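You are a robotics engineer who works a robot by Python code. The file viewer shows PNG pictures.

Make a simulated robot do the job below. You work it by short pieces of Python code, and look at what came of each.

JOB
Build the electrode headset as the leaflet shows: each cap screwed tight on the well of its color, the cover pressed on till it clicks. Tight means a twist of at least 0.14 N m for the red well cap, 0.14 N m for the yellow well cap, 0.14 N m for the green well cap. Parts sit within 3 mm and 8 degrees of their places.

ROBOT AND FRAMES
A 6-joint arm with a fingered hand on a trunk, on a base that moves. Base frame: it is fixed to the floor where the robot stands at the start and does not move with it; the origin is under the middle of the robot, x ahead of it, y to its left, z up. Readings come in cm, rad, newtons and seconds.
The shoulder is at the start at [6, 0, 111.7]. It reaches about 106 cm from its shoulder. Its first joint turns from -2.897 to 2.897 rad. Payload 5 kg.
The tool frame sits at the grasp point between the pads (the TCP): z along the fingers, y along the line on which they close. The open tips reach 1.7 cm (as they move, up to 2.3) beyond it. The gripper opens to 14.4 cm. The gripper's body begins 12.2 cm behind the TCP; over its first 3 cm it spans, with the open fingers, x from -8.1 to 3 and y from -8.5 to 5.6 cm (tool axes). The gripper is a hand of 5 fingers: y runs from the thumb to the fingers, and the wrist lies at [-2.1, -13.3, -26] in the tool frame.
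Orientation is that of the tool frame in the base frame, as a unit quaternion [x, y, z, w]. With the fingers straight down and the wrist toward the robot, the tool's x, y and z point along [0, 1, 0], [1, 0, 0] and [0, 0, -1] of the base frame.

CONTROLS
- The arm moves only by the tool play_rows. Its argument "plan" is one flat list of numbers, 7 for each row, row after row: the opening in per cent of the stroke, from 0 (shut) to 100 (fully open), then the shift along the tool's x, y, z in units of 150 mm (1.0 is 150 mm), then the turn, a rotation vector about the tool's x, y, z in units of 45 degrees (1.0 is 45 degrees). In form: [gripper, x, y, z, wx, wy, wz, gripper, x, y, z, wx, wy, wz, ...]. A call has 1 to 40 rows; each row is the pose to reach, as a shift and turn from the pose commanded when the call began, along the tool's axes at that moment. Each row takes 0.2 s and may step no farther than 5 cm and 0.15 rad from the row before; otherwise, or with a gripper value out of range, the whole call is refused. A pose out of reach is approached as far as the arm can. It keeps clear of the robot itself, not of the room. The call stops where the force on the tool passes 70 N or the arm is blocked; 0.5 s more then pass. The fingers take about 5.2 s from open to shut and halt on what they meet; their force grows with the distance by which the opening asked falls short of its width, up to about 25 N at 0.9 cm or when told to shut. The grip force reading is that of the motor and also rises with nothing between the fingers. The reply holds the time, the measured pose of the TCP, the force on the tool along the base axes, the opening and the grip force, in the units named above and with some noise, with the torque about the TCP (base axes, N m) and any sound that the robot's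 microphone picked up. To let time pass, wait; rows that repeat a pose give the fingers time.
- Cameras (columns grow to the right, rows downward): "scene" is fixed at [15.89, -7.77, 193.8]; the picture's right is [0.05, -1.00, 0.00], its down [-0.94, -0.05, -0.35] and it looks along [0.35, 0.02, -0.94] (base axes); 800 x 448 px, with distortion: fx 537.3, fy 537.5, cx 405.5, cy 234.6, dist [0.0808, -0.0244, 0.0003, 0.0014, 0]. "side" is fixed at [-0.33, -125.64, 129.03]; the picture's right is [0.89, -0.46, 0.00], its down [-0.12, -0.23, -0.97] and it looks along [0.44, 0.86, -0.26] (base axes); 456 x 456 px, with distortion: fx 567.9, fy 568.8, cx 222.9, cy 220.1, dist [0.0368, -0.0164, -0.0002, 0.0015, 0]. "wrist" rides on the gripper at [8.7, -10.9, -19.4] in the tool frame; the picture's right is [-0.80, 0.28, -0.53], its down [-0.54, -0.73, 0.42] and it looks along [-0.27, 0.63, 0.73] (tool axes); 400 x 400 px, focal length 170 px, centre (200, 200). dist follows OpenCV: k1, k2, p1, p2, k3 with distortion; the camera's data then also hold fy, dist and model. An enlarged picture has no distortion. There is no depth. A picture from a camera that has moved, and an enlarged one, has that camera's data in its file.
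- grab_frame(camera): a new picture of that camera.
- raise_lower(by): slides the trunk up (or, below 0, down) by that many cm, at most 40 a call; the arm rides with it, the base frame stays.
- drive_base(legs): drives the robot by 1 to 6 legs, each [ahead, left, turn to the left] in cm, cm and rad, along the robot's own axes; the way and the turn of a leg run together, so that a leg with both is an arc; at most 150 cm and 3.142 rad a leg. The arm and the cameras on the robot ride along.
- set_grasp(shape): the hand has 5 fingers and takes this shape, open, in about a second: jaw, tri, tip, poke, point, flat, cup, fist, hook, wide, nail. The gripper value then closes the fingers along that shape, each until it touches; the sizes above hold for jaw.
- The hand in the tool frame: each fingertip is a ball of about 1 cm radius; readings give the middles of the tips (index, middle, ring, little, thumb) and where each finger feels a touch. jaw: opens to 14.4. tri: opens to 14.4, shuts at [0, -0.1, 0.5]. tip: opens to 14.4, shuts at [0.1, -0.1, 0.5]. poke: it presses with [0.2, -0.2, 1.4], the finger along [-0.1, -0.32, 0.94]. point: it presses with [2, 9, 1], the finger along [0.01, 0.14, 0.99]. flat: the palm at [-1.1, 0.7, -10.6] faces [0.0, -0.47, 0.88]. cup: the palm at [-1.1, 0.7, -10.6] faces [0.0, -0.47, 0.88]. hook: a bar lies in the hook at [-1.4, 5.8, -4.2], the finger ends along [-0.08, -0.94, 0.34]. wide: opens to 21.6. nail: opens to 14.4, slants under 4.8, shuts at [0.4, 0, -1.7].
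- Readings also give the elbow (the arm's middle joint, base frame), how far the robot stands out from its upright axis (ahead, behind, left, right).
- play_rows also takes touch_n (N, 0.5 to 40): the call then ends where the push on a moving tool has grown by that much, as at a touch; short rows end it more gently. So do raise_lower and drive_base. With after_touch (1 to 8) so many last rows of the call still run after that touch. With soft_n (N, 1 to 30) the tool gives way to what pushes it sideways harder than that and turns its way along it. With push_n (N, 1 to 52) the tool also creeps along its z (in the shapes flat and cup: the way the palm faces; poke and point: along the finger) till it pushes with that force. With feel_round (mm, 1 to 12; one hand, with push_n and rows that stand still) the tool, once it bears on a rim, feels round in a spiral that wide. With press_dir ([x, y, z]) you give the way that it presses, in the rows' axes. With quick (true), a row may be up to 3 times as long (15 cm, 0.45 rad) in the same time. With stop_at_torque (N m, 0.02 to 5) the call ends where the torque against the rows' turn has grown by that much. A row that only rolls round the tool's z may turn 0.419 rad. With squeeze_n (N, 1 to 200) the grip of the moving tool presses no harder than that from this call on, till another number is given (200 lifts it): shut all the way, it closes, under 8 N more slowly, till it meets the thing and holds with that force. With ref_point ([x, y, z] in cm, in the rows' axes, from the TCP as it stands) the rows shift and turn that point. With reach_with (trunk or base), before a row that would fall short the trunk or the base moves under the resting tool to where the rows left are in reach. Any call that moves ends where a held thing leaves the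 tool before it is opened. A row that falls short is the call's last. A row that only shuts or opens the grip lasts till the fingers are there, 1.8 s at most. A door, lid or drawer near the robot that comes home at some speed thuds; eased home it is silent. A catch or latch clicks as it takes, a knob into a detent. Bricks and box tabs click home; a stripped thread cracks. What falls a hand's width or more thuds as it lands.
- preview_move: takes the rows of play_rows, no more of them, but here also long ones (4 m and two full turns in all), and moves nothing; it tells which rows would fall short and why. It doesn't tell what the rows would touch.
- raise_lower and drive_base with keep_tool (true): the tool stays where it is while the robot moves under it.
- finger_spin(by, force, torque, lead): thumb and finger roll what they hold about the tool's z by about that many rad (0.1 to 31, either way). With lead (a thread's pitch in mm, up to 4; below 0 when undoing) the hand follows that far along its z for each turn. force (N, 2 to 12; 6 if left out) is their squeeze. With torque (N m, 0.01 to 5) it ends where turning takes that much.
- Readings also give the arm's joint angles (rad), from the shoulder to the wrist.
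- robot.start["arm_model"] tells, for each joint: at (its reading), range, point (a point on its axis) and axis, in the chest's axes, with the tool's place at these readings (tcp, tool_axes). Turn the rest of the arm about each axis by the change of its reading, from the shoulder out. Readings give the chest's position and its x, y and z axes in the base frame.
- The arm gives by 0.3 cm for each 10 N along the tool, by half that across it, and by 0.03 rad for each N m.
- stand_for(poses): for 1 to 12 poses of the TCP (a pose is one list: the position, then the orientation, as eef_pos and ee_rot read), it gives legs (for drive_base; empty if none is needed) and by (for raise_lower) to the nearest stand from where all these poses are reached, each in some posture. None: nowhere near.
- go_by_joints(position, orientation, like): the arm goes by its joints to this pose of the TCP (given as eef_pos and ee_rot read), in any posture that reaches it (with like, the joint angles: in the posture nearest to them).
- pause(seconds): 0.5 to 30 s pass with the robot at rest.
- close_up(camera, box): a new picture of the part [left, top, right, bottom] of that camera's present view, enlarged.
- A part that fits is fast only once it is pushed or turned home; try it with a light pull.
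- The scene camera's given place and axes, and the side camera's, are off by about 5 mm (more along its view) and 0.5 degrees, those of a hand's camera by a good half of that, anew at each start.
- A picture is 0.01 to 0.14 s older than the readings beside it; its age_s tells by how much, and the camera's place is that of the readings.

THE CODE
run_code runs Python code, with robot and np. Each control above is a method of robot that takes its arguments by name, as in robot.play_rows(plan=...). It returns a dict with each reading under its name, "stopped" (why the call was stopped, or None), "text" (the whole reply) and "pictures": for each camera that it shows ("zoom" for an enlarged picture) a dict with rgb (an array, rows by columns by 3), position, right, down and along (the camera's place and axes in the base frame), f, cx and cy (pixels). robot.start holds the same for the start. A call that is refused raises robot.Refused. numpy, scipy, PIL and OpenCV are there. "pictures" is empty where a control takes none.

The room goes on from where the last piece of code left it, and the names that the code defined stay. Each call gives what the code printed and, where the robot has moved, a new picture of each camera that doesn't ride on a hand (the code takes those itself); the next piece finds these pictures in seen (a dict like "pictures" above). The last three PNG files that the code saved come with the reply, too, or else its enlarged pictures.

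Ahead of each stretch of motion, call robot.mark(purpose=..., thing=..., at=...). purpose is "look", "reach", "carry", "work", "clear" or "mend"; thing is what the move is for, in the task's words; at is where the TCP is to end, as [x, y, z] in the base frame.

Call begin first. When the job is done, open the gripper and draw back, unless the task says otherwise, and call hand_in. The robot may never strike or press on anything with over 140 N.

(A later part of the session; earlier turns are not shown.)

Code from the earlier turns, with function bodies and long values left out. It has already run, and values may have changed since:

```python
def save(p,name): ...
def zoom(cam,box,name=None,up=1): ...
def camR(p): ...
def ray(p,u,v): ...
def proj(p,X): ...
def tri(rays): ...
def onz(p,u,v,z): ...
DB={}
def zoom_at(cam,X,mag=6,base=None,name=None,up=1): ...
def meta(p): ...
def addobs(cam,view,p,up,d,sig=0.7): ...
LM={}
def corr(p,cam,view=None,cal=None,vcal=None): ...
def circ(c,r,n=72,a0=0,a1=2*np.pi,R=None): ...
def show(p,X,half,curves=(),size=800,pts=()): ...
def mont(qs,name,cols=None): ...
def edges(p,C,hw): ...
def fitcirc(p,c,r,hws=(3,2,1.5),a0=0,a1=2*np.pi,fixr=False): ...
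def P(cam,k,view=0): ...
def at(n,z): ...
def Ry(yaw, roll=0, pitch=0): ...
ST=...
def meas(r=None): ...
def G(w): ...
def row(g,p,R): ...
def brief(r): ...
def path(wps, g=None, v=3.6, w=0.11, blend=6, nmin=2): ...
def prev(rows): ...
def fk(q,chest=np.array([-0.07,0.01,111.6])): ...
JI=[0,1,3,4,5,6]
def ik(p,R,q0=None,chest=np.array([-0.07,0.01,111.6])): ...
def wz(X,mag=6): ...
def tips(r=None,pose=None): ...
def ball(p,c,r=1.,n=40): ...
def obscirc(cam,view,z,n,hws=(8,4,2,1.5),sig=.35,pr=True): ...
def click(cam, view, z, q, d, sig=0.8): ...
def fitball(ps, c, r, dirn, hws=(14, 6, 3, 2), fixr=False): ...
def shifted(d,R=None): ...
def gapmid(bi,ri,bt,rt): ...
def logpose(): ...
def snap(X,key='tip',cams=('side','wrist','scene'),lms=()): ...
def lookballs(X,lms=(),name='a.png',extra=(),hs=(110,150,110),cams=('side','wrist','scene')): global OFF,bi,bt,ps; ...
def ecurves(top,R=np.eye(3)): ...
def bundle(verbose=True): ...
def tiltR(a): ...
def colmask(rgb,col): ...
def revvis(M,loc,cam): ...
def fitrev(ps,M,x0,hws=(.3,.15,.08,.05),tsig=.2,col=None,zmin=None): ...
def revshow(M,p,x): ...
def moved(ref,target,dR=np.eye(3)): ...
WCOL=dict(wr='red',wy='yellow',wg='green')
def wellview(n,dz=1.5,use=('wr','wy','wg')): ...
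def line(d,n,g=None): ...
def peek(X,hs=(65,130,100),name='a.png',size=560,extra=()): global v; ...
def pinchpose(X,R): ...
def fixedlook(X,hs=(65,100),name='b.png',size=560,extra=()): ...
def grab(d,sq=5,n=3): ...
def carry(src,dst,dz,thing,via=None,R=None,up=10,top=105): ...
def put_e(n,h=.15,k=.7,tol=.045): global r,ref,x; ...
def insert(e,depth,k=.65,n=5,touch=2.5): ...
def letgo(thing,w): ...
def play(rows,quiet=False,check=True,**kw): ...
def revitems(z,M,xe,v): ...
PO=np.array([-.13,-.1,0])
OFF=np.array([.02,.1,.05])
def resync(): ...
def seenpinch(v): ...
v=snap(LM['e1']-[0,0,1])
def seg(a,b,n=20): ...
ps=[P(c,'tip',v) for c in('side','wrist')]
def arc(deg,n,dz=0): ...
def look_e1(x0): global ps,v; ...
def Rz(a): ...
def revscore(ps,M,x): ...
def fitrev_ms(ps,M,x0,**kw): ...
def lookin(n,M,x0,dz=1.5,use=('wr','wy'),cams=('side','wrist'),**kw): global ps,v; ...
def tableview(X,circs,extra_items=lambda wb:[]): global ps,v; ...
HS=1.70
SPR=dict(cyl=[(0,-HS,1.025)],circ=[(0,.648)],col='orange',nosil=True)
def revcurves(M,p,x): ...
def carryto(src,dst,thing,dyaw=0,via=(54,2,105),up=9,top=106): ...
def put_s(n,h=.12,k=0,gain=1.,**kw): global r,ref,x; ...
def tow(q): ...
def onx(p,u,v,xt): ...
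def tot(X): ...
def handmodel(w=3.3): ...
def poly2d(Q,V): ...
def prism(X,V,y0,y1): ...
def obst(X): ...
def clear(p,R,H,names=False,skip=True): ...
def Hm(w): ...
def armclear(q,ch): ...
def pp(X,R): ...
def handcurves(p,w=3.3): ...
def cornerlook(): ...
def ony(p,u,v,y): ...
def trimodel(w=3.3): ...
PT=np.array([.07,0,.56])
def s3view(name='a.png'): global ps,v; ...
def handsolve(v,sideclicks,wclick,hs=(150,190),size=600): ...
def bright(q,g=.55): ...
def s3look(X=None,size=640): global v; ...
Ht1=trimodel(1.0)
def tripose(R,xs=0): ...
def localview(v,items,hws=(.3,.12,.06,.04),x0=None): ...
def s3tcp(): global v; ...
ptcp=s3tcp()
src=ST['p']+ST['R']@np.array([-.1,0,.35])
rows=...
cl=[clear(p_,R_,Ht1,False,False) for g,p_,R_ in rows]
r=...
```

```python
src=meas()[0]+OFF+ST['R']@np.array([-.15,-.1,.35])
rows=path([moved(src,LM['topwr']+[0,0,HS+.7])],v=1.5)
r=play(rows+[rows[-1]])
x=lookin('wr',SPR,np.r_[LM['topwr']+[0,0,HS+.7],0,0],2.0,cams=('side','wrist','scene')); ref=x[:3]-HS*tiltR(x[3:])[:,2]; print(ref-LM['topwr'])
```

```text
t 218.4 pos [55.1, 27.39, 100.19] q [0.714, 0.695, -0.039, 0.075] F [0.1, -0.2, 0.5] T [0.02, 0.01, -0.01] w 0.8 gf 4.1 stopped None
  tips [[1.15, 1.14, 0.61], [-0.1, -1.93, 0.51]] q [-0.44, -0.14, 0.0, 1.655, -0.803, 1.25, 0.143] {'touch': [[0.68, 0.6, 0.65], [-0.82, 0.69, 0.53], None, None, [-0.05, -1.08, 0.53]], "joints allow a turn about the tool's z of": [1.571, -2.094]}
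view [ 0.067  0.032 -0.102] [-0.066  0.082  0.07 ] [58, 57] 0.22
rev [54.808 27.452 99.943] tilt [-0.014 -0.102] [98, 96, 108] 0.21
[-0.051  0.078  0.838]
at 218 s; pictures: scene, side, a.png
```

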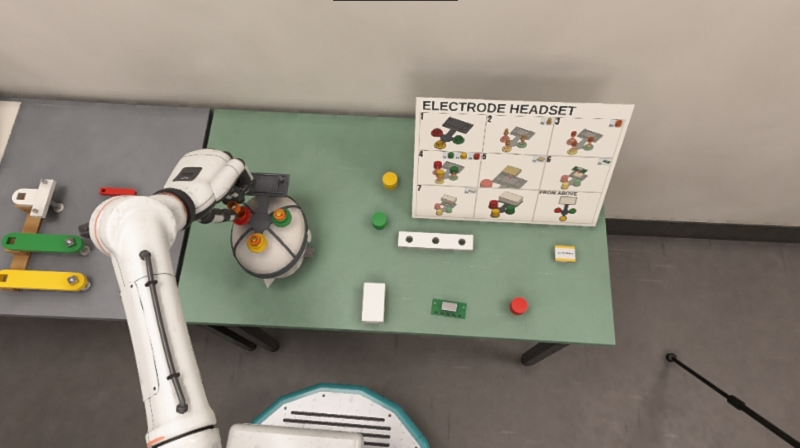

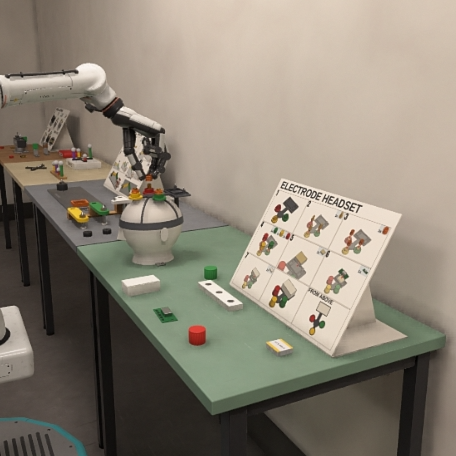

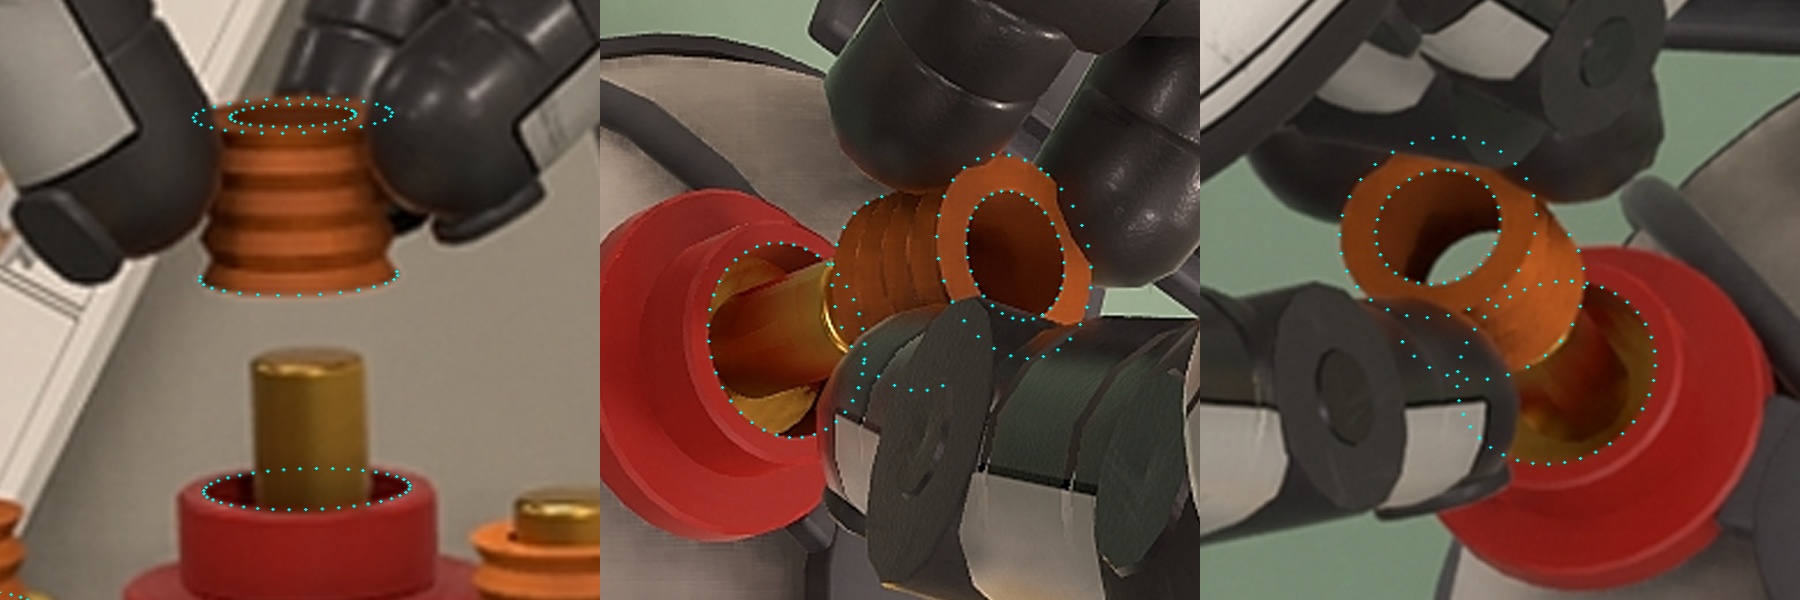

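```python
C3=('side','wrist','scene')
e=put_s('wr',.14,0,.8,cams=C3)
if np.hypot(*e[:2])<.14:
    r=insert(e,.35+e[2],k=.6,n=3,touch=2)
    x=lookin('wr',SPR,np.r_[LM['topwr']+[0,0,HS-.3],x[3:]],1.8,cams=C3); ref=x[:3]-HS*tiltR(x[3:])[:,2]; e=ref-LM['topwr']; print(e)
    if e[2]<-.2 and not r['stopped']:
        r=insert(ref-LM['wr'],1.6+e[2],k=.8,n=7,touch=2.2); peek(LM['wr']+[0,0,.7],size=500)
```

```text
view [-0.008  0.004 -0.072] [-0.033  0.003  0.023] [59, 43] 0.21
rev [54.896 27.545 99.284] tilt [-0.064 -0.2  ] [93, 97, 108] 0.18
offset [0.041 0.17  0.179]
at 220 s; pictures: scene, side, a.png
```

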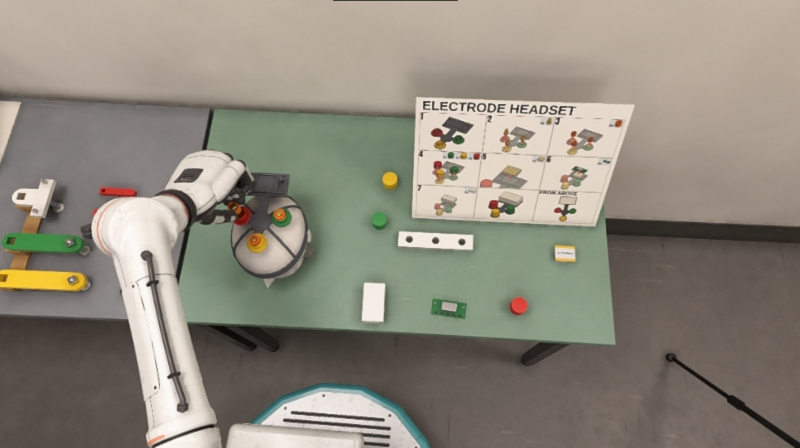

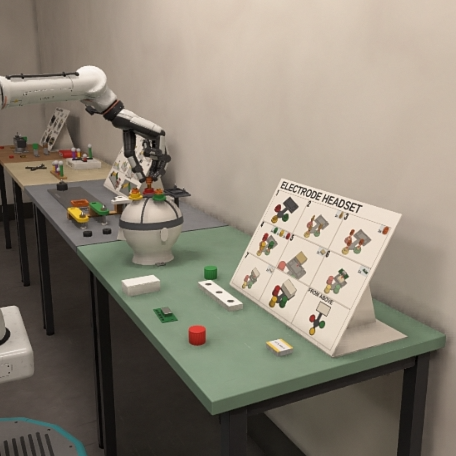

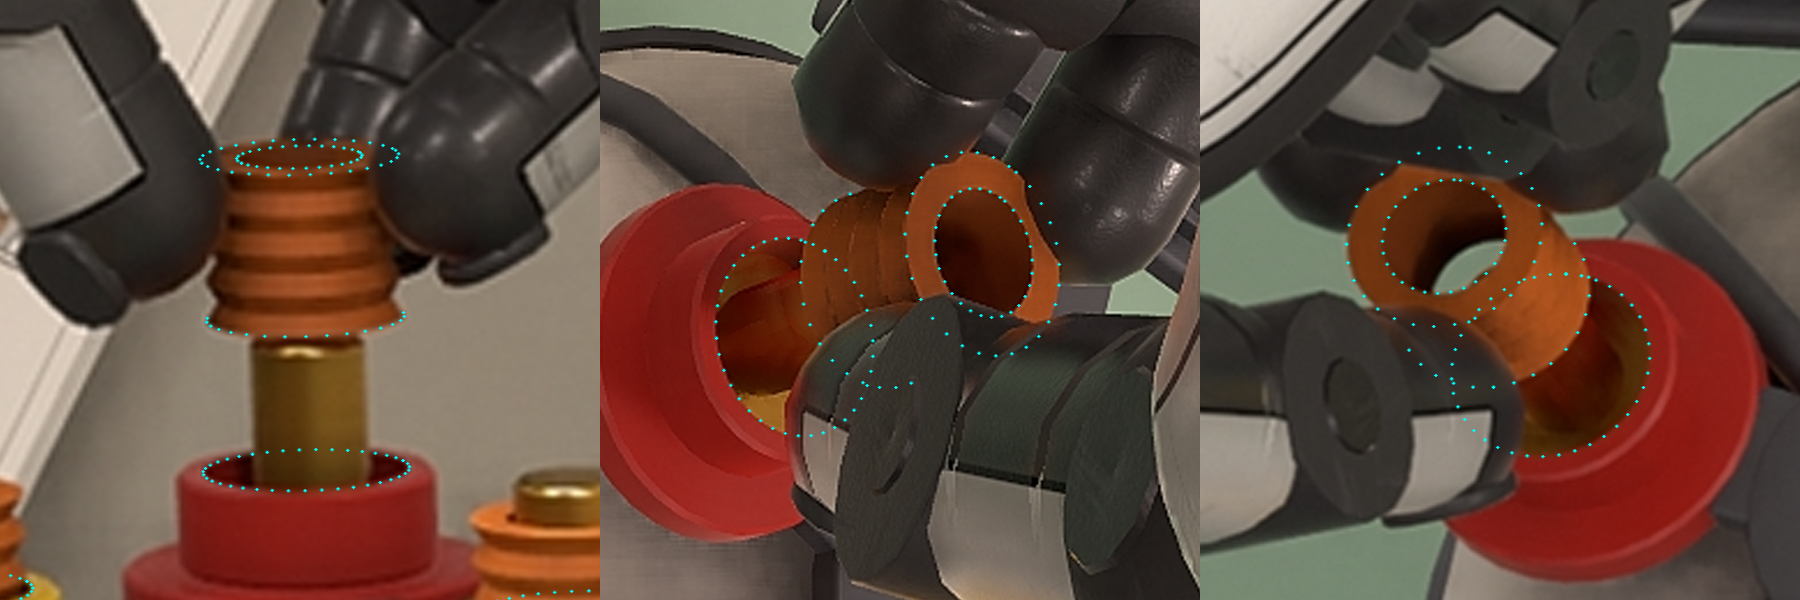

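```python
e=put_s('wr',.1,0,.8,cams=C3)
if np.hypot(*e[:2])<.14:
    r=insert(e,.35+e[2],k=.6,n=3,touch=2)
    x=lookin('wr',SPR,np.r_[LM['topwr']+[0,0,HS-.3],x[3:]],1.8,cams=C3); ref=x[:3]-HS*tiltR(x[3:])[:,2]; e=ref-LM['topwr']; print(e)
    if e[2]<-.2 and not r['stopped']:
        r=insert(ref-LM['wr'],1.6+e[2],k=.8,n=7,touch=2.2); peek(LM['wr']+[0,0,.7],size=500)
```

```text
view [-0.136 -0.025  0.05 ] [ 0.028 -0.075  0.029] [57, 47] 0.23
rev [54.821 27.344 99.16 ] tilt [-0.013 -0.172] [92, 95, 106] 0.24
offset [-0.035 -0.03   0.055]
t 221.6 pos [54.87, 27.29, 99.0] q [0.714, 0.695, -0.039, 0.075] F [0.6, -0.5, 0.3] T [0.0, -0.03, 0.03] w 0.8 gf 4.3 stopped None
  tips [[1.15, 1.14, 0.61], [-0.1, -1.93, 0.51]] q [-0.436, -0.15, 0.0, 1.695, -0.796, 1.215, 0.168] {'touch': [[0.59, 0.6, 0.76], [-0.8, 0.7, 0.45], None, None, [-0.07, -1.11, 0.4]], "joints allow a turn about the tool's z of": [1.571, -2.094]}
view [-0.027  0.235  0.57 ] [-0.09  -0.008  0.047] [44, 27] 0.44
rev [54.743 27.247 98.715] tilt [ 0.266 -0.428] [82, 30, 105] 0.23
[-0.105 -0.118 -0.39 ]
t 223.5 pos [55.13, 27.34, 97.87] q [0.714, 0.695, -0.039, 0.075] F [-0.2, 0.5, -0.9] T [0.01, -0.01, -0.01] w 0.8 gf 4.2 stopped None
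  tips [[1.15, 1.14, 0.61], [-0.1, -1.93, 0.51]] q [-0.438, -0.148, 0.0, 1.719, -0.794, 1.187, 0.192] {'touch': [[0.6, 0.55, 0.7], [-0.83, 0.66, 0.5], None, None, [-0.1, -1.05, 0.45]], "joints allow a turn about the tool's z of": [1.571, -2.094]}
at 224 s; pictures: scene, side, a.png
```

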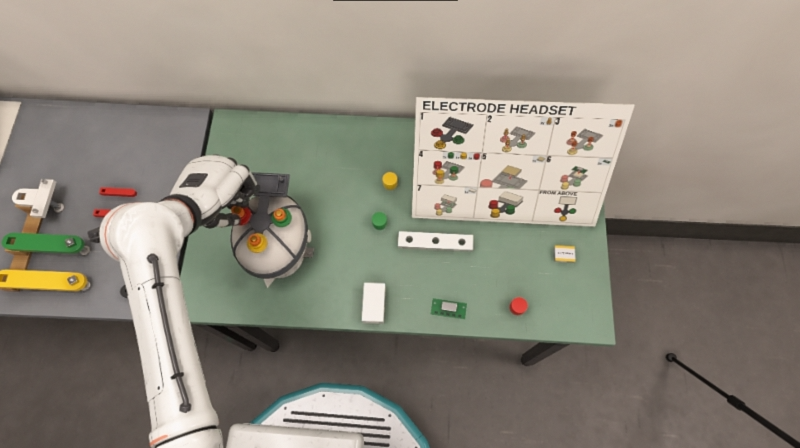

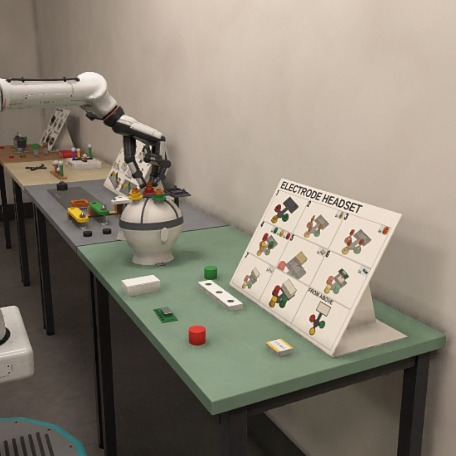

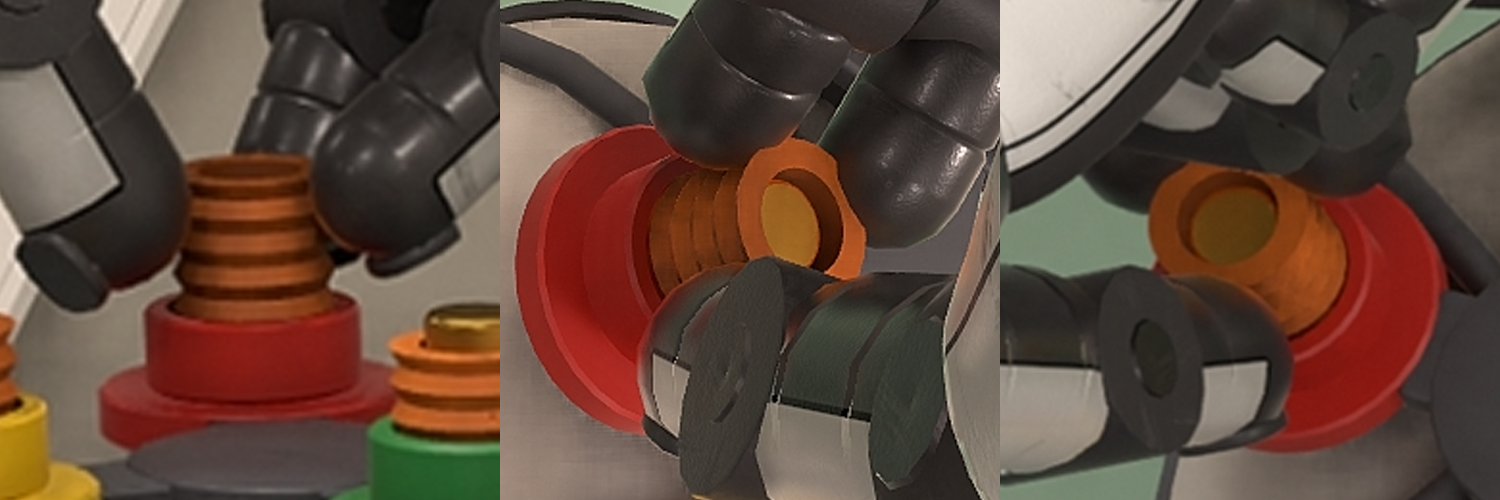

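```python
r=play(line([0,0,-.22],2),touch_n=2.2,quiet=True)
letgo('spring',4.6); resync()
peek(LM['wr']+[0,0,.7],size=500,extra=[circ(LM['wr']+[0,0,1.08],1.025,30)])
Ht=trimodel(4.6);ch=np.array(ST['r']['chest position'])
def cappose(n,yaw,depth=.75):
    R=Ry(yaw,0,-1);return LM[n]+[0,0,-depth]-R@np.array([0,.12,.5])+PO,R
for n in('cy','cg'):
    for yaw in range(-100,101,20):
        p_,R=cappose(n,yaw);c_=clear(p_,R,Ht,True);print(n,yaw,c_['leaf'],min(clear(p_+[0,0,z],R,Ht,True)['leaf'][0] for z in range(0,25,2)),ik(p_,R,[0,0,0,2,0,1,-np.radians(yaw)],ch)[0][JI].round(2))
for n in('wy','wr','wg'):
    print(n,[(yaw,round(ik(LM[n]+[0,0,2],Ry(yaw),[0,0,0,1.5,0,1.3,-np.radians(yaw)],ch)[1],1),ik(LM[n]+[0,0,2],Ry(yaw),[0,0,0,1.5,0,1.3,-np.radians(yaw)],ch)[0][[1,5,6]].round(2).tolist()) for yaw in(-100,-80,0,20,100,120)])
```

```text
cy -100 (-0.63, 'mid') -1.5 [ 0.01  0.76  0.97 -1.25  1.88  1.19]
cy -80 (0.02, 'mid') -1.65 [ 0.02  0.58  1.25 -1.12  1.48  1.15]
cy -60 (-0.48, 'ring') -1.52 [ 0.06  0.46  1.44 -0.98  1.12  1.  ]
cy -40 (-1.6, 'little') -1.6 [ 0.13  0.38  1.56 -0.75  0.82  0.68]
cy -20 (-1.7, 'palm') -1.7 [ 0.22  0.35  1.59 -0.32  0.63  0.08]
cy 0 (-1.8, 'palm') -1.93 [ 0.3   0.38  1.55  0.15  0.69 -0.7 ]
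cy 20 (-1.93, 'palm') -1.93 [ 0.37  0.47  1.42  0.34  0.95 -1.29]
cy 40 (-2.18, 'palm') -2.18 [ 0.41  0.6   1.22  0.31  1.28 -1.71]
cy 60 (-2.28, 'palm') -2.41 [ 0.42  0.77  0.94  0.17  1.67 -2.08]
cy 80 (-3.15, 'palm') -3.15 [ 0.4   1.07  0.43 -0.12  2.21 -2.49]
cy 100 (-4.35, 'wrist') -4.35 [ 0.37  1.19  0.21 -0.45  2.62 -3.  ]
cg -100 (2.6, 'idx') 2.6 [-0.02  0.42  1.49 -1.18  1.7   1.42]
cg -80 (2.23, 'idx') 2.23 [-0.01  0.29  1.68 -1.11  1.37  1.31]
cg -60 (1.55, 'mid') 1.55 [ 0.04  0.17  1.83 -1.01  1.05  1.13]
cg -40 (1.03, 'mid') 1.03 [ 0.12  0.1   1.92 -0.79  0.74  0.79]
cg -20 (2.52, 'mid') 2.52 [ 0.22  0.07  1.95 -0.31  0.54  0.11]
cg 0 (2.76, 'ring') 2.76 [ 0.33  0.1   1.91  0.25  0.61 -0.78]
cg 20 (1.86, 'little') 1.86 [ 0.41  0.19  1.81  0.44  0.87 -1.4 ]
cg 40 (2.52, 'little') 2.52 [ 0.45  0.3   1.66  0.4   1.18 -1.82]
cg 60 (3.21, 'little') 3.21 [ 0.46  0.44  1.47  0.26  1.51 -2.17]
cg 80 (3.41, 'thumb') 3.41 [ 0.44  0.58  1.25  0.06  1.84 -2.52]
cg 100 (2.36, 'thumb') 2.36 [ 0.4   0.72  1.02 -0.22  2.2  -2.91]
wy [(-100, np.float64(0.0), [0.18, 2.63, 0.99]), (-80, np.float64(0.0), [0.04, 2.24, 1.01]), (0, np.float64(0.0), [-0.34, 1.16, -0.05]), (20, np.float64(0.0), [-0.32, 1.16, -0.64]), (100, np.float64(0.0), [0.15, 2.19, -2.51]), (120, np.float64(0.1), [0.27, 2.56, -3.0])]
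wr [(-100, np.float64(0.0), [0.4, 2.85, 0.76]), (-80, np.float64(0.0), [0.25, 2.32, 0.95]), (0, np.float64(0.0), [-0.16, 1.14, 0.04]), (20, np.float64(0.0), [-0.15, 1.12, -0.53]), (100, np.float64(0.0), [0.32, 2.18, -2.41]), (120, np.float64(0.0), [0.47, 2.63, -2.95])]
wg [(-100, np.float64(0.0), [0.29, 2.55, 0.93]), (-80, np.float64(0.0), [0.14, 2.14, 0.96]), (0, np.float64(0.0), [-0.21, 1.11, -0.2]), (20, np.float64(0.0), [-0.17, 1.17, -0.78]), (100, np.float64(0.0), [0.33, 2.33, -2.62]), (120, np.float64(2.5), [0.4, 2.56, -3.0])]
at 226 s; pictures: scene, side, a.png
```

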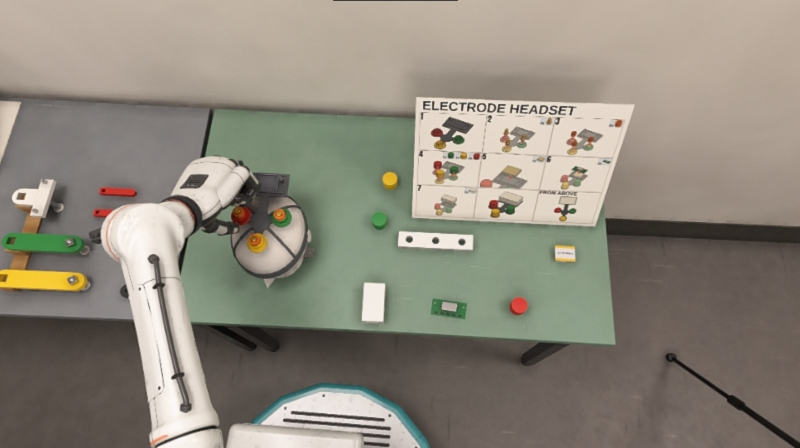

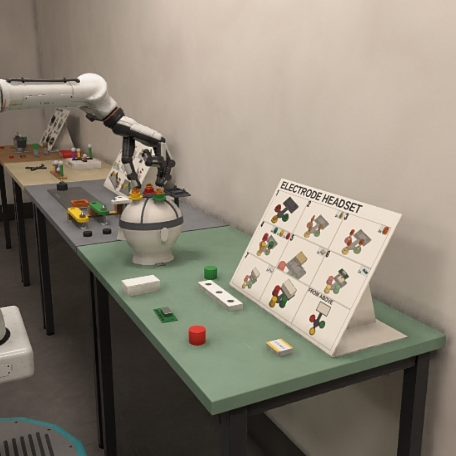

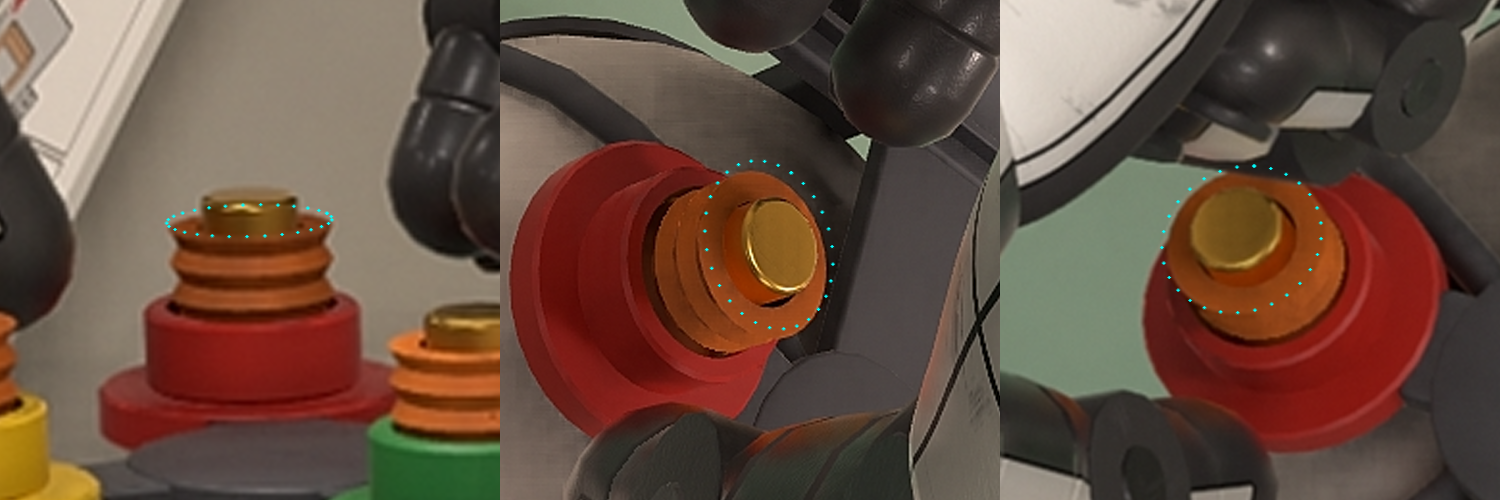

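```python
def box(X,lo,hi):
    d=np.maximum(np.array(lo)-X,X-np.array(hi));return np.linalg.norm(np.maximum(d,0),axis=1)+np.minimum(d.max(1),0)
obst0=obst
def obst(X):
    o=obst0(X);o['tray']=box(X,[47,17,94],[64.2,29.5,98]);o['head']=np.linalg.norm(X-[53.5,23.4,86],axis=1)-9.5;return o
Ht=trimodel(4.3);res=[]
def cappose(n,R,depth=.65): return LM[n]+[0,0,-depth]-R@np.array([0,.12,.5]),R
for yaw in range(-100,31,10):
    for roll in range(-20,21,4):
        for pitch in (-12,-9,-6,-3,0,4):
            R=Ry(yaw,roll,pitch);hz=[-(R@np.array(t))[2] for t in([1.3,2.3,.56],[-1.3,2.3,.56],[0,-2.6,.42])]
            if np.ptp(hz)>.95: continue
            p_,R=cappose('cy',R);c_=clear(p_,R,Ht,True);res.append((min(c_[k][0] for k in('leaf','wedge','tray','head','wall')),yaw,roll,pitch,round(np.ptp(hz),2)))
res.sort(reverse=True);print(res[:12]);print([a for a in res if a[4]<.6][:8]);print([a for a in res if a[1]>=-40][:5])
```

```text
[(2.88, 30, -20, 4, np.float64(0.92)), (2.82, 20, -20, 4, np.float64(0.92)), (2.53, 30, -20, 0, np.float64(0.89)), (2.4, 20, -20, 0, np.float64(0.89)), (2.17, -70, -20, -6, np.float64(0.88)), (2.16, 30, -20, -3, np.float64(0.89)), (2.12, 20, -20, -3, np.float64(0.89)), (2.06, -80, -20, -6, np.float64(0.88)), (2.03, 10, -20, -3, np.float64(0.89)), (1.96, 10, -20, 0, np.float64(0.89)), (1.87, -80, -12, -9, np.float64(0.9)), (1.85, 20, -16, 4, np.float64(0.83))]
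[(1.41, -80, -8, -6, np.float64(0.55)), (1.23, -80, -12, -3, np.float64(0.54)), (1.16, -90, -12, -3, np.float64(0.54)), (1.12, -70, -12, -3, np.float64(0.54)), (1.06, -80, -8, -3, np.float64(0.36)), (0.98, -90, -12, 0, np.float64(0.54)), (0.88, -90, -8, -6, np.float64(0.55)), (0.79, -70, -8, -3, np.float64(0.36))]
[(2.88, 30, -20, 4, np.float64(0.92)), (2.82, 20, -20, 4, np.float64(0.92)), (2.53, 30, -20, 0, np.float64(0.89)), (2.4, 20, -20, 0, np.float64(0.89)), (2.16, 30, -20, -3, np.float64(0.89))]
at 226 s; pictures: none, as the robot has not moved
```

```python
HC=2.76
CAP=dict(cyl=[(-.03,-HC,1.712)],circ=[],col='yellow')
tp,R=cappose('cy',Ry(-80,-9,-7),.8);TP=tp.copy()
robot.mark(purpose='reach',thing='yellow well cap',at=list(tp))
rows=path([(ST['p']+[0,0,8],ST['R']),([68,10,102],Ry(-55,-9,-7)),(tp+[0,3,8],R),(tp+[0,.3,2.8],R),(tp+[0,0,.6],R)],v=2.6,w=.1,blend=6)
cl=[min(v_[0] for k,v_ in clear(p_,R_,trimodel(4.6),True).items()) for g,p_,R_ in rows];print(len(rows),cl)
assert min(cl[4:])>.9
r=play(rows+[rows[-1]])
def capview(n,extra=()):
    global v,ps
    logpose(); v=snap(LM[n]-[0,0,.8]); wb=robot.grab_frame(camera='wrist')['pictures']['wrist']; M=dict(CAP,col={'cy':'yellow','cg':'green','cr':'red'}[n])
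    it=revitems(DB[('wrist',v,'tip')],M,np.r_[LM[n],0,0],v)
    localview(v,it,hws=(.4,.2,.1,.05)); ps=[P(c,'tip',v) for c in('side','wrist','scene')]
    pin=seenpinch(v);mR=meas()[1];p_=pin-mR@PT;T=np.array(ST['r']['fingertips'])
    mont([show(p,LM[n]-[0,0,.8],h,revshow(M,p,np.r_[LM[n],0,0])+[ball(p,p_+mR@T[i],rr) for i,rr in((0,.98),(1,.98),(4,1.12))],520) for p,h in zip(ps,(130,200,140))],'a.png'); return p_
ptcp=capview('cy');print('to go',TP-ptcp,'seen-meas',ptcp-meas()[0])
```

```text
26 [-1.9, -0.65, 1.34, 3.52, 4.74, 5.0, 4.6, 4.19, 3.77, 3.35, 2.93, 2.55, 2.52, 3.01, 3.58, 3.97, 4.49, 5.15, 3.91, 2.43, 1.22, 0.45, 0.59, 0.93, 1.25, 1.38]
Traceback (most recent call last):
  File "code96", line 8, in <module>
    assert min(cl[4:])>.9
           ^^^^^^^^^^^^^^
AssertionError
at 226 s; pictures: none, as the robot has not moved
```

```python
R2=Ry(-80,-10,-13)
rows=path([(ST['p']+[0,0,8],ST['R']),([68,10,102],Ry(-55,-9,-7)),(tp+[1.5,3.5,8],R2),(tp+[1.2,.6,2.8],R2),(tp+[0,0,.5],R)],v=2.6,w=.1,blend=6)
cl=[min(v_[0] for k,v_ in clear(p_,R_,trimodel(4.6),True).items()) for g,p_,R_ in rows];print(len(rows),cl)
def capgap(p_,R_,n,w=4.6):
    Pts,_=trimodel(w);X=p_+Pts[:,:3]@R_.T-LM[n];a=np.hypot(X[:,0],X[:,1])-1.72;b=X[:,2]
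    return round((np.hypot(np.maximum(a,0),np.maximum(b,0))-Pts[:,3]).min(),2)
print([capgap(p_,R_,'cy') for g,p_,R_ in rows[-8:]])
assert min(cl[4:])>.9
r=play(rows+[rows[-1]])
def capview(n,extra=()):
    global v,ps
    logpose(); v=snap(LM[n]-[0,0,.8]); wb=robot.grab_frame(camera='wrist')['pictures']['wrist']; M=dict(CAP,col={'cy':'yellow','cg':'green','cr':'red'}[n])
    it=revitems(DB[('wrist',v,'tip')],M,np.r_[LM[n],0,0],v)
    localview(v,it,hws=(.4,.2,.1,.05)); ps=[P(c,'tip',v) for c in('side','wrist','scene')]
    pin=seenpinch(v);mR=meas()[1];p_=pin-mR@PT;T=np.array(ST['r']['fingertips'])
    mont([show(p,LM[n]-[0,0,.8],h,revshow(M,p,np.r_[LM[n],0,0])+[ball(p,p_+mR@T[i],rr) for i,rr in((0,.98),(1,.98),(4,1.12))],520) for p,h in zip(ps,(130,200,140))],'a.png'); return p_
ptcp=capview('cy');print('to go',TP-ptcp,'seen-meas',ptcp-meas()[0])
```

```text
27 [-1.92, -0.7, 1.23, 3.4, 4.67, 5.02, 4.67, 4.26, 3.86, 3.45, 3.04, 2.64, 2.48, 2.73, 3.47, 3.73, 4.28, 4.87, 5.18, 3.91, 2.92, 2.11, 1.71, 1.79, 1.67, 1.49, 1.42]
[np.float64(10.09), np.float64(7.96), np.float64(5.85), np.float64(3.79), np.float64(1.77), np.float64(0.9), np.float64(0.66), np.float64(0.63)]
t 232.0 pos [72.35, -0.21, 78.81] q [0.992, 0.082, -0.073, 0.068] F [-0.5, -0.1, -0.5] T [-0.01, 0.0, 0.03] w 4.38 gf 0.1 stopped None
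  tips [[1.37, 3.32, 0.55], [0.01, -3.5, 0.5]] q [-0.065, 0.726, 0.0, 1.049, -1.33, 1.751, 0.984] {"joints allow a turn about the tool's z of": [0.524, -2.618]}
view [0.105 0.128 0.065] [-0.032  0.068  0.018] [55, 23, 6, 27, 27] 0.71
to go [-0.011 -0.152 -0.331] seen-meas [-0.175  0.237 -0.037]
at 232 s; pictures: scene, side, a.png
```

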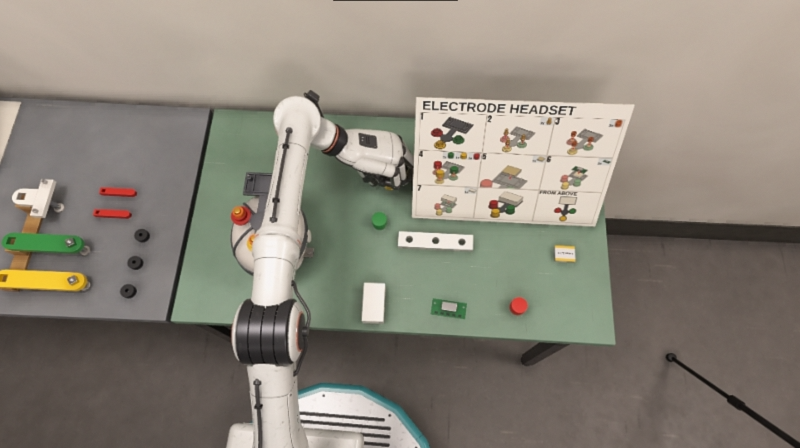

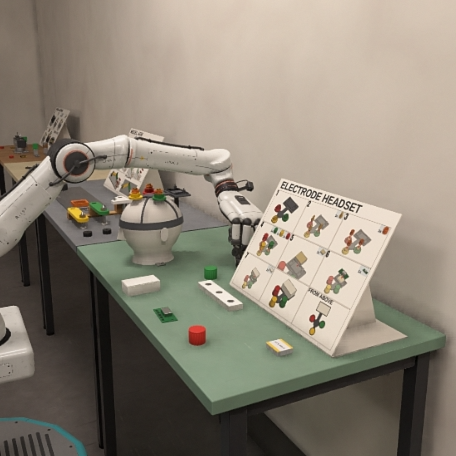

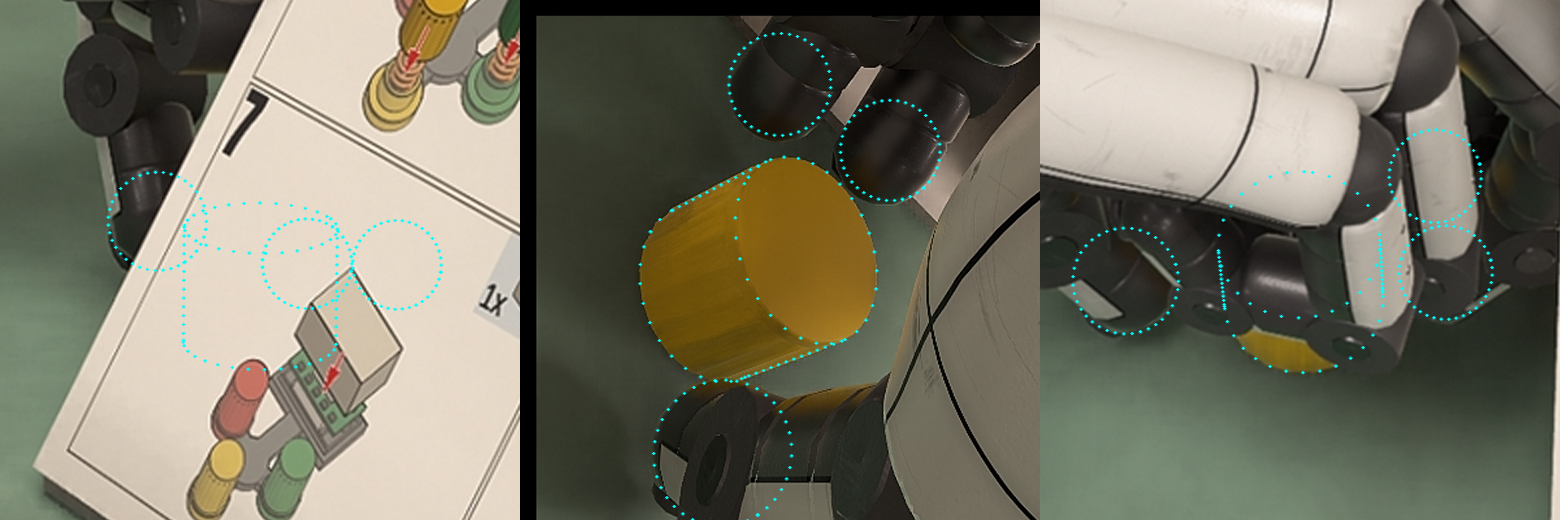

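```python
r=grab((TP-ptcp)*.9,sq=7,n=4); print(r['fingertips'])
assert sum(t is not None for t in r['touch'])==3
src=LM['cy'].copy()
tgt=moved(src,LM['wy']+[0,0,HC+1.9],Rz(180))
robot.mark(purpose='carry',thing='yellow well cap',at=list(tgt[0]-[0,0,2.3]))
rows=path([moved(src,src+[.3,.8,1.5]),moved(src,src+[0,6,10],Rz(5)),moved(src,[65,10,106],Rz(65)),moved(src,np.r_[LM['wy'][:2],108],Rz(170)),tgt],v=3,w=.125,blend=6)
cl=[min(v_[0] for k,v_ in clear(p_,R_,trimodel(3),True).items()) for g,p_,R_ in rows];print(len(rows),cl)
assert min(cl[:-3])>.9
r=play(rows+[rows[-1]])
def lookcap(n,x0,cams=C3,dz=2.2,**kw):
    global ps,v
    M=dict(CAP,col=WCOL[n]);logpose(); v=snap(LM[n]+[0,0,dz]); wb=robot.grab_frame(camera='wrist')['pictures']['wrist']; items=[]
    for k in WCOL:
        z=zoom_at('wrist',LM[k]-[0,0,.85],6,wb)
        if z is None: continue
        cam=np.array(z['position'])-LM[k];a=np.arctan2(cam[1],cam[0])
        items.append((z,circ(LM[k]-[0,0,1.33],1.945,50,a-1.45,a+1.45),WCOL[k]))
        if k not in CAPPED and k!=n: items.append((z,circ(LM[k]-[0,0,.83],1.945,50,a+1.6,a+4.7),WCOL[k]))
    localview(v,items); ps=[P(c,'tip',v) for c in cams]
    x=fitrev_ms(ps,M,x0,**kw)
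    mont([show(P(c,'tip',v),LM[n]+[0,0,dz],h,revshow(M,P(c,'tip',v),x)+[circ(LM[k]-[0,0,1.33],1.945,40) for k in WCOL],600) for c,h in zip(C3,(85,190,120))],'a.png')
    return x
CAPPED=set()
x=lookcap('wy',np.r_[LM['wy']+[0,0,HC+1.9],0,0]); ref=x[:3]-HC*tiltR(x[3:])[:,2]; print(ref-LM['wy'])
```

```text
t 234.7 pos [72.41, -0.19, 78.6] q [0.992, 0.08, -0.073, 0.068] F [-0.3, 0.1, 0.6] T [-0.01, 0.04, 0.0] w 2.85 gf 6.9 stopped None
  tips [[1.29, 2.19, 0.5], [-0.07, -2.48, 0.33]] q [-0.065, 0.726, 0.0, 1.054, -1.328, 1.745, 0.99] {'mean force': [0.11, -0.15, -0.04], 'touch': [[0.92, 1.42, 0.5], [-0.92, 1.64, 0.36], None, None, [-0.07, -1.56, 0.45]], "joints allow a turn about the tool's z of": [0.524, -2.618]}
[[1.29, 2.19, 0.5], [-1.18, 2.36, 0.48], [-3.59, -0.84, -9.08], [-5.17, -0.81, -9.89], [-0.07, -2.48, 0.33]]
33 [1.6, 1.67, 1.73, 2.5, 3.74, 4.91, 4.97, 4.15, 4.17, 4.59, 5.34, 6.33, 6.97, 7.5, 7.78, 7.6, 7.2, 7.01, 7.01, 7.1, 7.02, 6.97, 6.96, 7.01, 7.11, 7.25, 7.38, 7.3, 6.05, 3.85, 1.91, 0.72, 0.27]
t 241.7 pos [49.23, 23.09, 100.33] q [-0.082, 0.992, 0.069, 0.074] F [-1.0, 0.5, 0.0] T [0.01, -0.02, -0.01] w 2.64 gf 7.1 stopped None
  tips [[1.23, 2.18, 0.54], [-0.07, -2.48, 0.33]] q [0.133, 0.052, 0.0, 1.475, 0.058, 2.117, -2.602] {'touch': [[0.93, 1.59, 0.45], [-0.82, 1.53, 0.42], None, None, [0.01, -1.58, 0.54]], "joints allow a turn about the tool's z of": [1.571, -0.175]}
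view [ 0.033 -0.276 -0.206] [0.007 0.074 0.072] [0, 0, 50, 34, 21] 0.23
rev [ 49.148  23.376 100.54 ] tilt [ 2.843 -1.256] [74, 45, 52] 0.25
[-0.082  0.106  1.78 ]
at 242 s; pictures: scene, side, a.png
```

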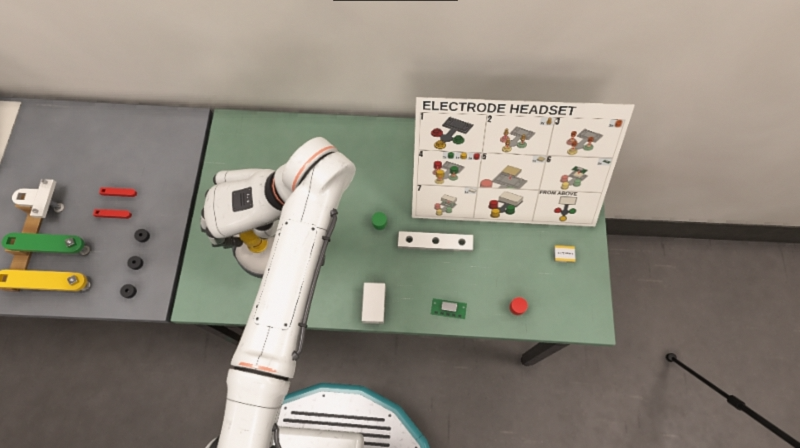

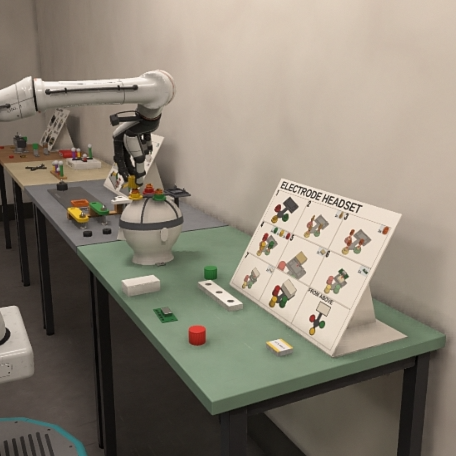

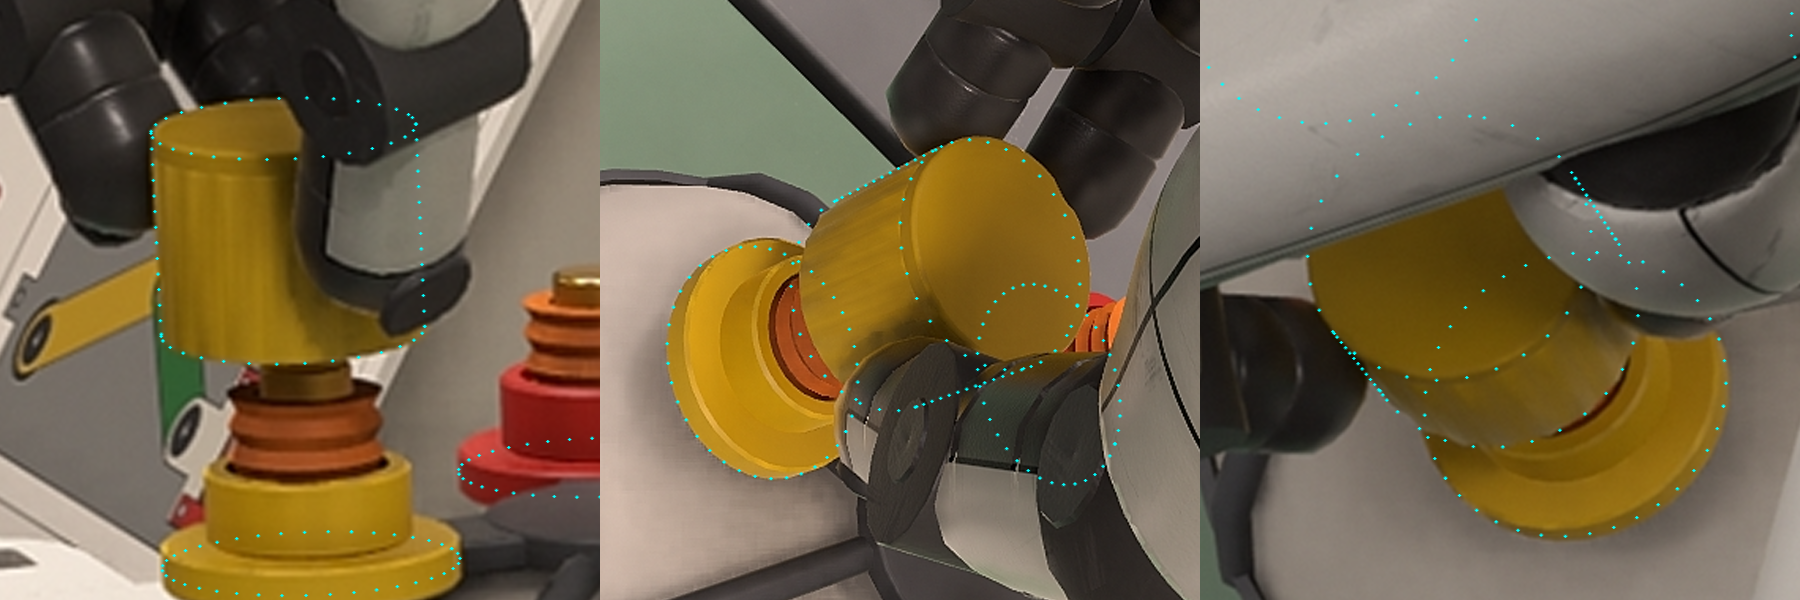

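```python
print(x,ref-LM['wy'])
dR=tiltR(x[3:]).T
e=ref-LM['wy']
tgt=moved(ref,LM['wy']+np.r_[e[:2]*.2,0.6],dR)
robot.mark(purpose='carry',thing='yellow well cap',at=list(tgt[0]))
r=play(path([tgt],v=.6,w=.03,nmin=3))
x=lookcap('wy',np.r_[LM['wy']+[0,0,.6+HC],0,0],dz=1.8)
ref=x[:3]-tiltR(x[3:])@np.array([0,0,HC]); print(ref-LM['wy'],np.degrees(x[3:]))
```

```text
[ 49.148  23.376 100.54    0.05   -0.022] [-0.082  0.106  1.78 ]
t 243.1 pos [49.44, 23.24, 99.25] q [-0.083, 0.994, 0.043, 0.06] F [-0.3, -0.5, -0.6] T [-0.02, 0.01, 0.0] w 2.64 gf 7.2 stopped None
  tips [[1.23, 2.18, 0.54], [-0.07, -2.48, 0.33]] q [0.099, 0.068, 0.0, 1.464, 0.016, 2.096, -2.56] {'touch': [[0.91, 1.47, 0.48], [-0.79, 1.63, 0.4], None, None, [0.08, -1.62, 0.46]], "joints allow a turn about the tool's z of": [3.84, -0.349]}
view [ 0.032 -0.202 -0.117] [ 0.12   0.479 -0.002] [0, 10, 50, 32, 20] 0.21
rev [49.312 23.556 99.442] tilt [ 0.002 -0.243] [91, 52, 51] 0.26
[0.034 0.149 0.678] [ 0.002 -0.243]
at 243 s; pictures: scene, side, a.png
```

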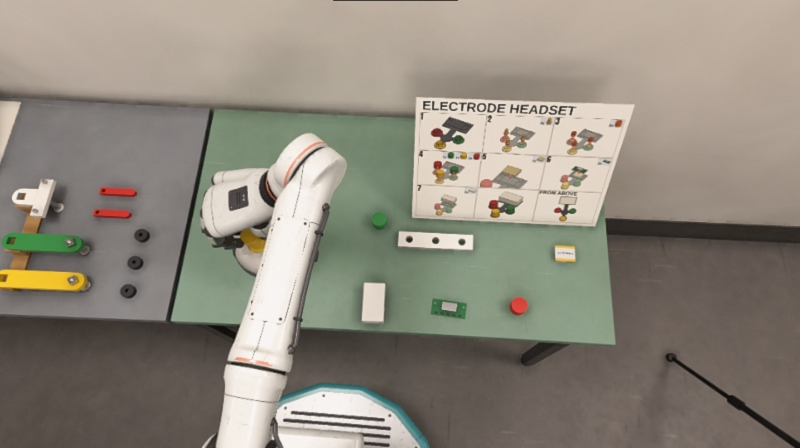

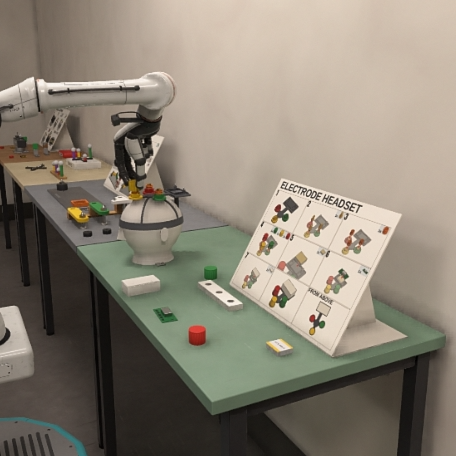

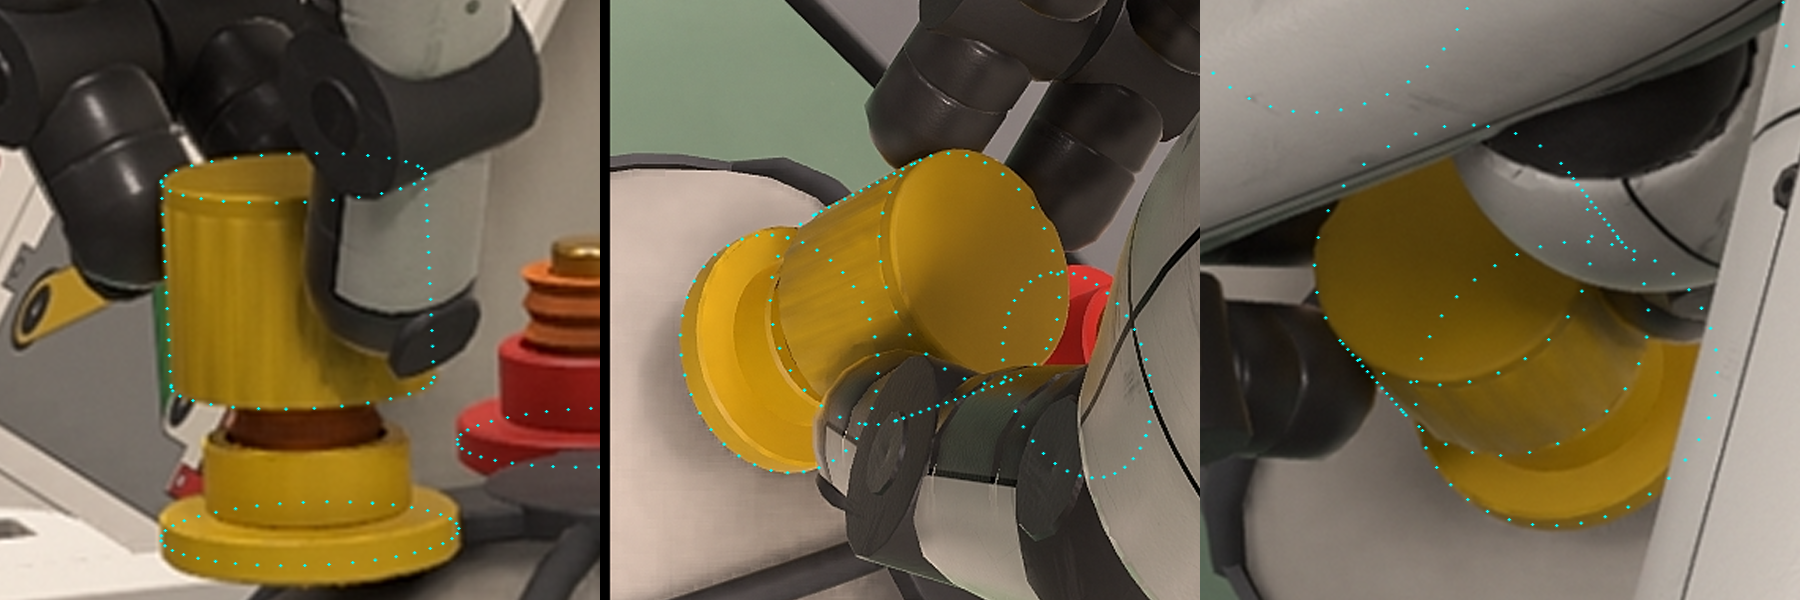

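```python
e=ref-LM['wy']
robot.mark(purpose='carry',thing='yellow well cap',at=list(ST['p']-[0,0,1.2]))
r=insert(e,1.25,k=.85,n=7,touch=2.5)
x=lookcap('wy',np.r_[LM['wy']+[0,0,-.3+HC],0,0],dz=1.2)
ref=x[:3]-tiltR(x[3:])@np.array([0,0,HC]); print(ref-LM['wy'],np.degrees(x[3:]))
```

```text
t 245.6 pos [49.35, 23.09, 98.27] q [-0.083, 0.994, 0.043, 0.061] F [0.9, -1.0, 0.5] T [0.01, 0.0, -0.01] w 2.62 gf 6.7 stopped stopped in row 8: the force on the tool changed by as much as was asked; the commanded pose now lies on the row's line, as far along as the tool got
  tips [[1.23, 2.18, 0.54], [-0.06, -2.63, 0.53]] q [0.101, 0.063, 0.0, 1.494, 0.026, 2.068, -2.562] {'touch': [[0.85, 1.49, 0.51], [-0.74, 1.55, 0.4], None, None, [0.05, -1.74, 0.45]], "joints allow a turn about the tool's z of": [3.84, -0.349], 'stopped in row 8': "the force on the tool changed by as much as was asked; the commanded pose now lies on the row's line, as far along as the tool got"}
view [-0.437 -0.023  0.43 ] [ 0.039 -0.07  -2.525] [9, 0, 22, 30, 13] 0.22
rev [49.296 23.411 98.393] tilt [0.937 0.15 ] [88, 18, 70] 0.26
[-0.001  0.05  -0.37 ] [0.937 0.15 ]
at 246 s; pictures: scene, side, a.png
```

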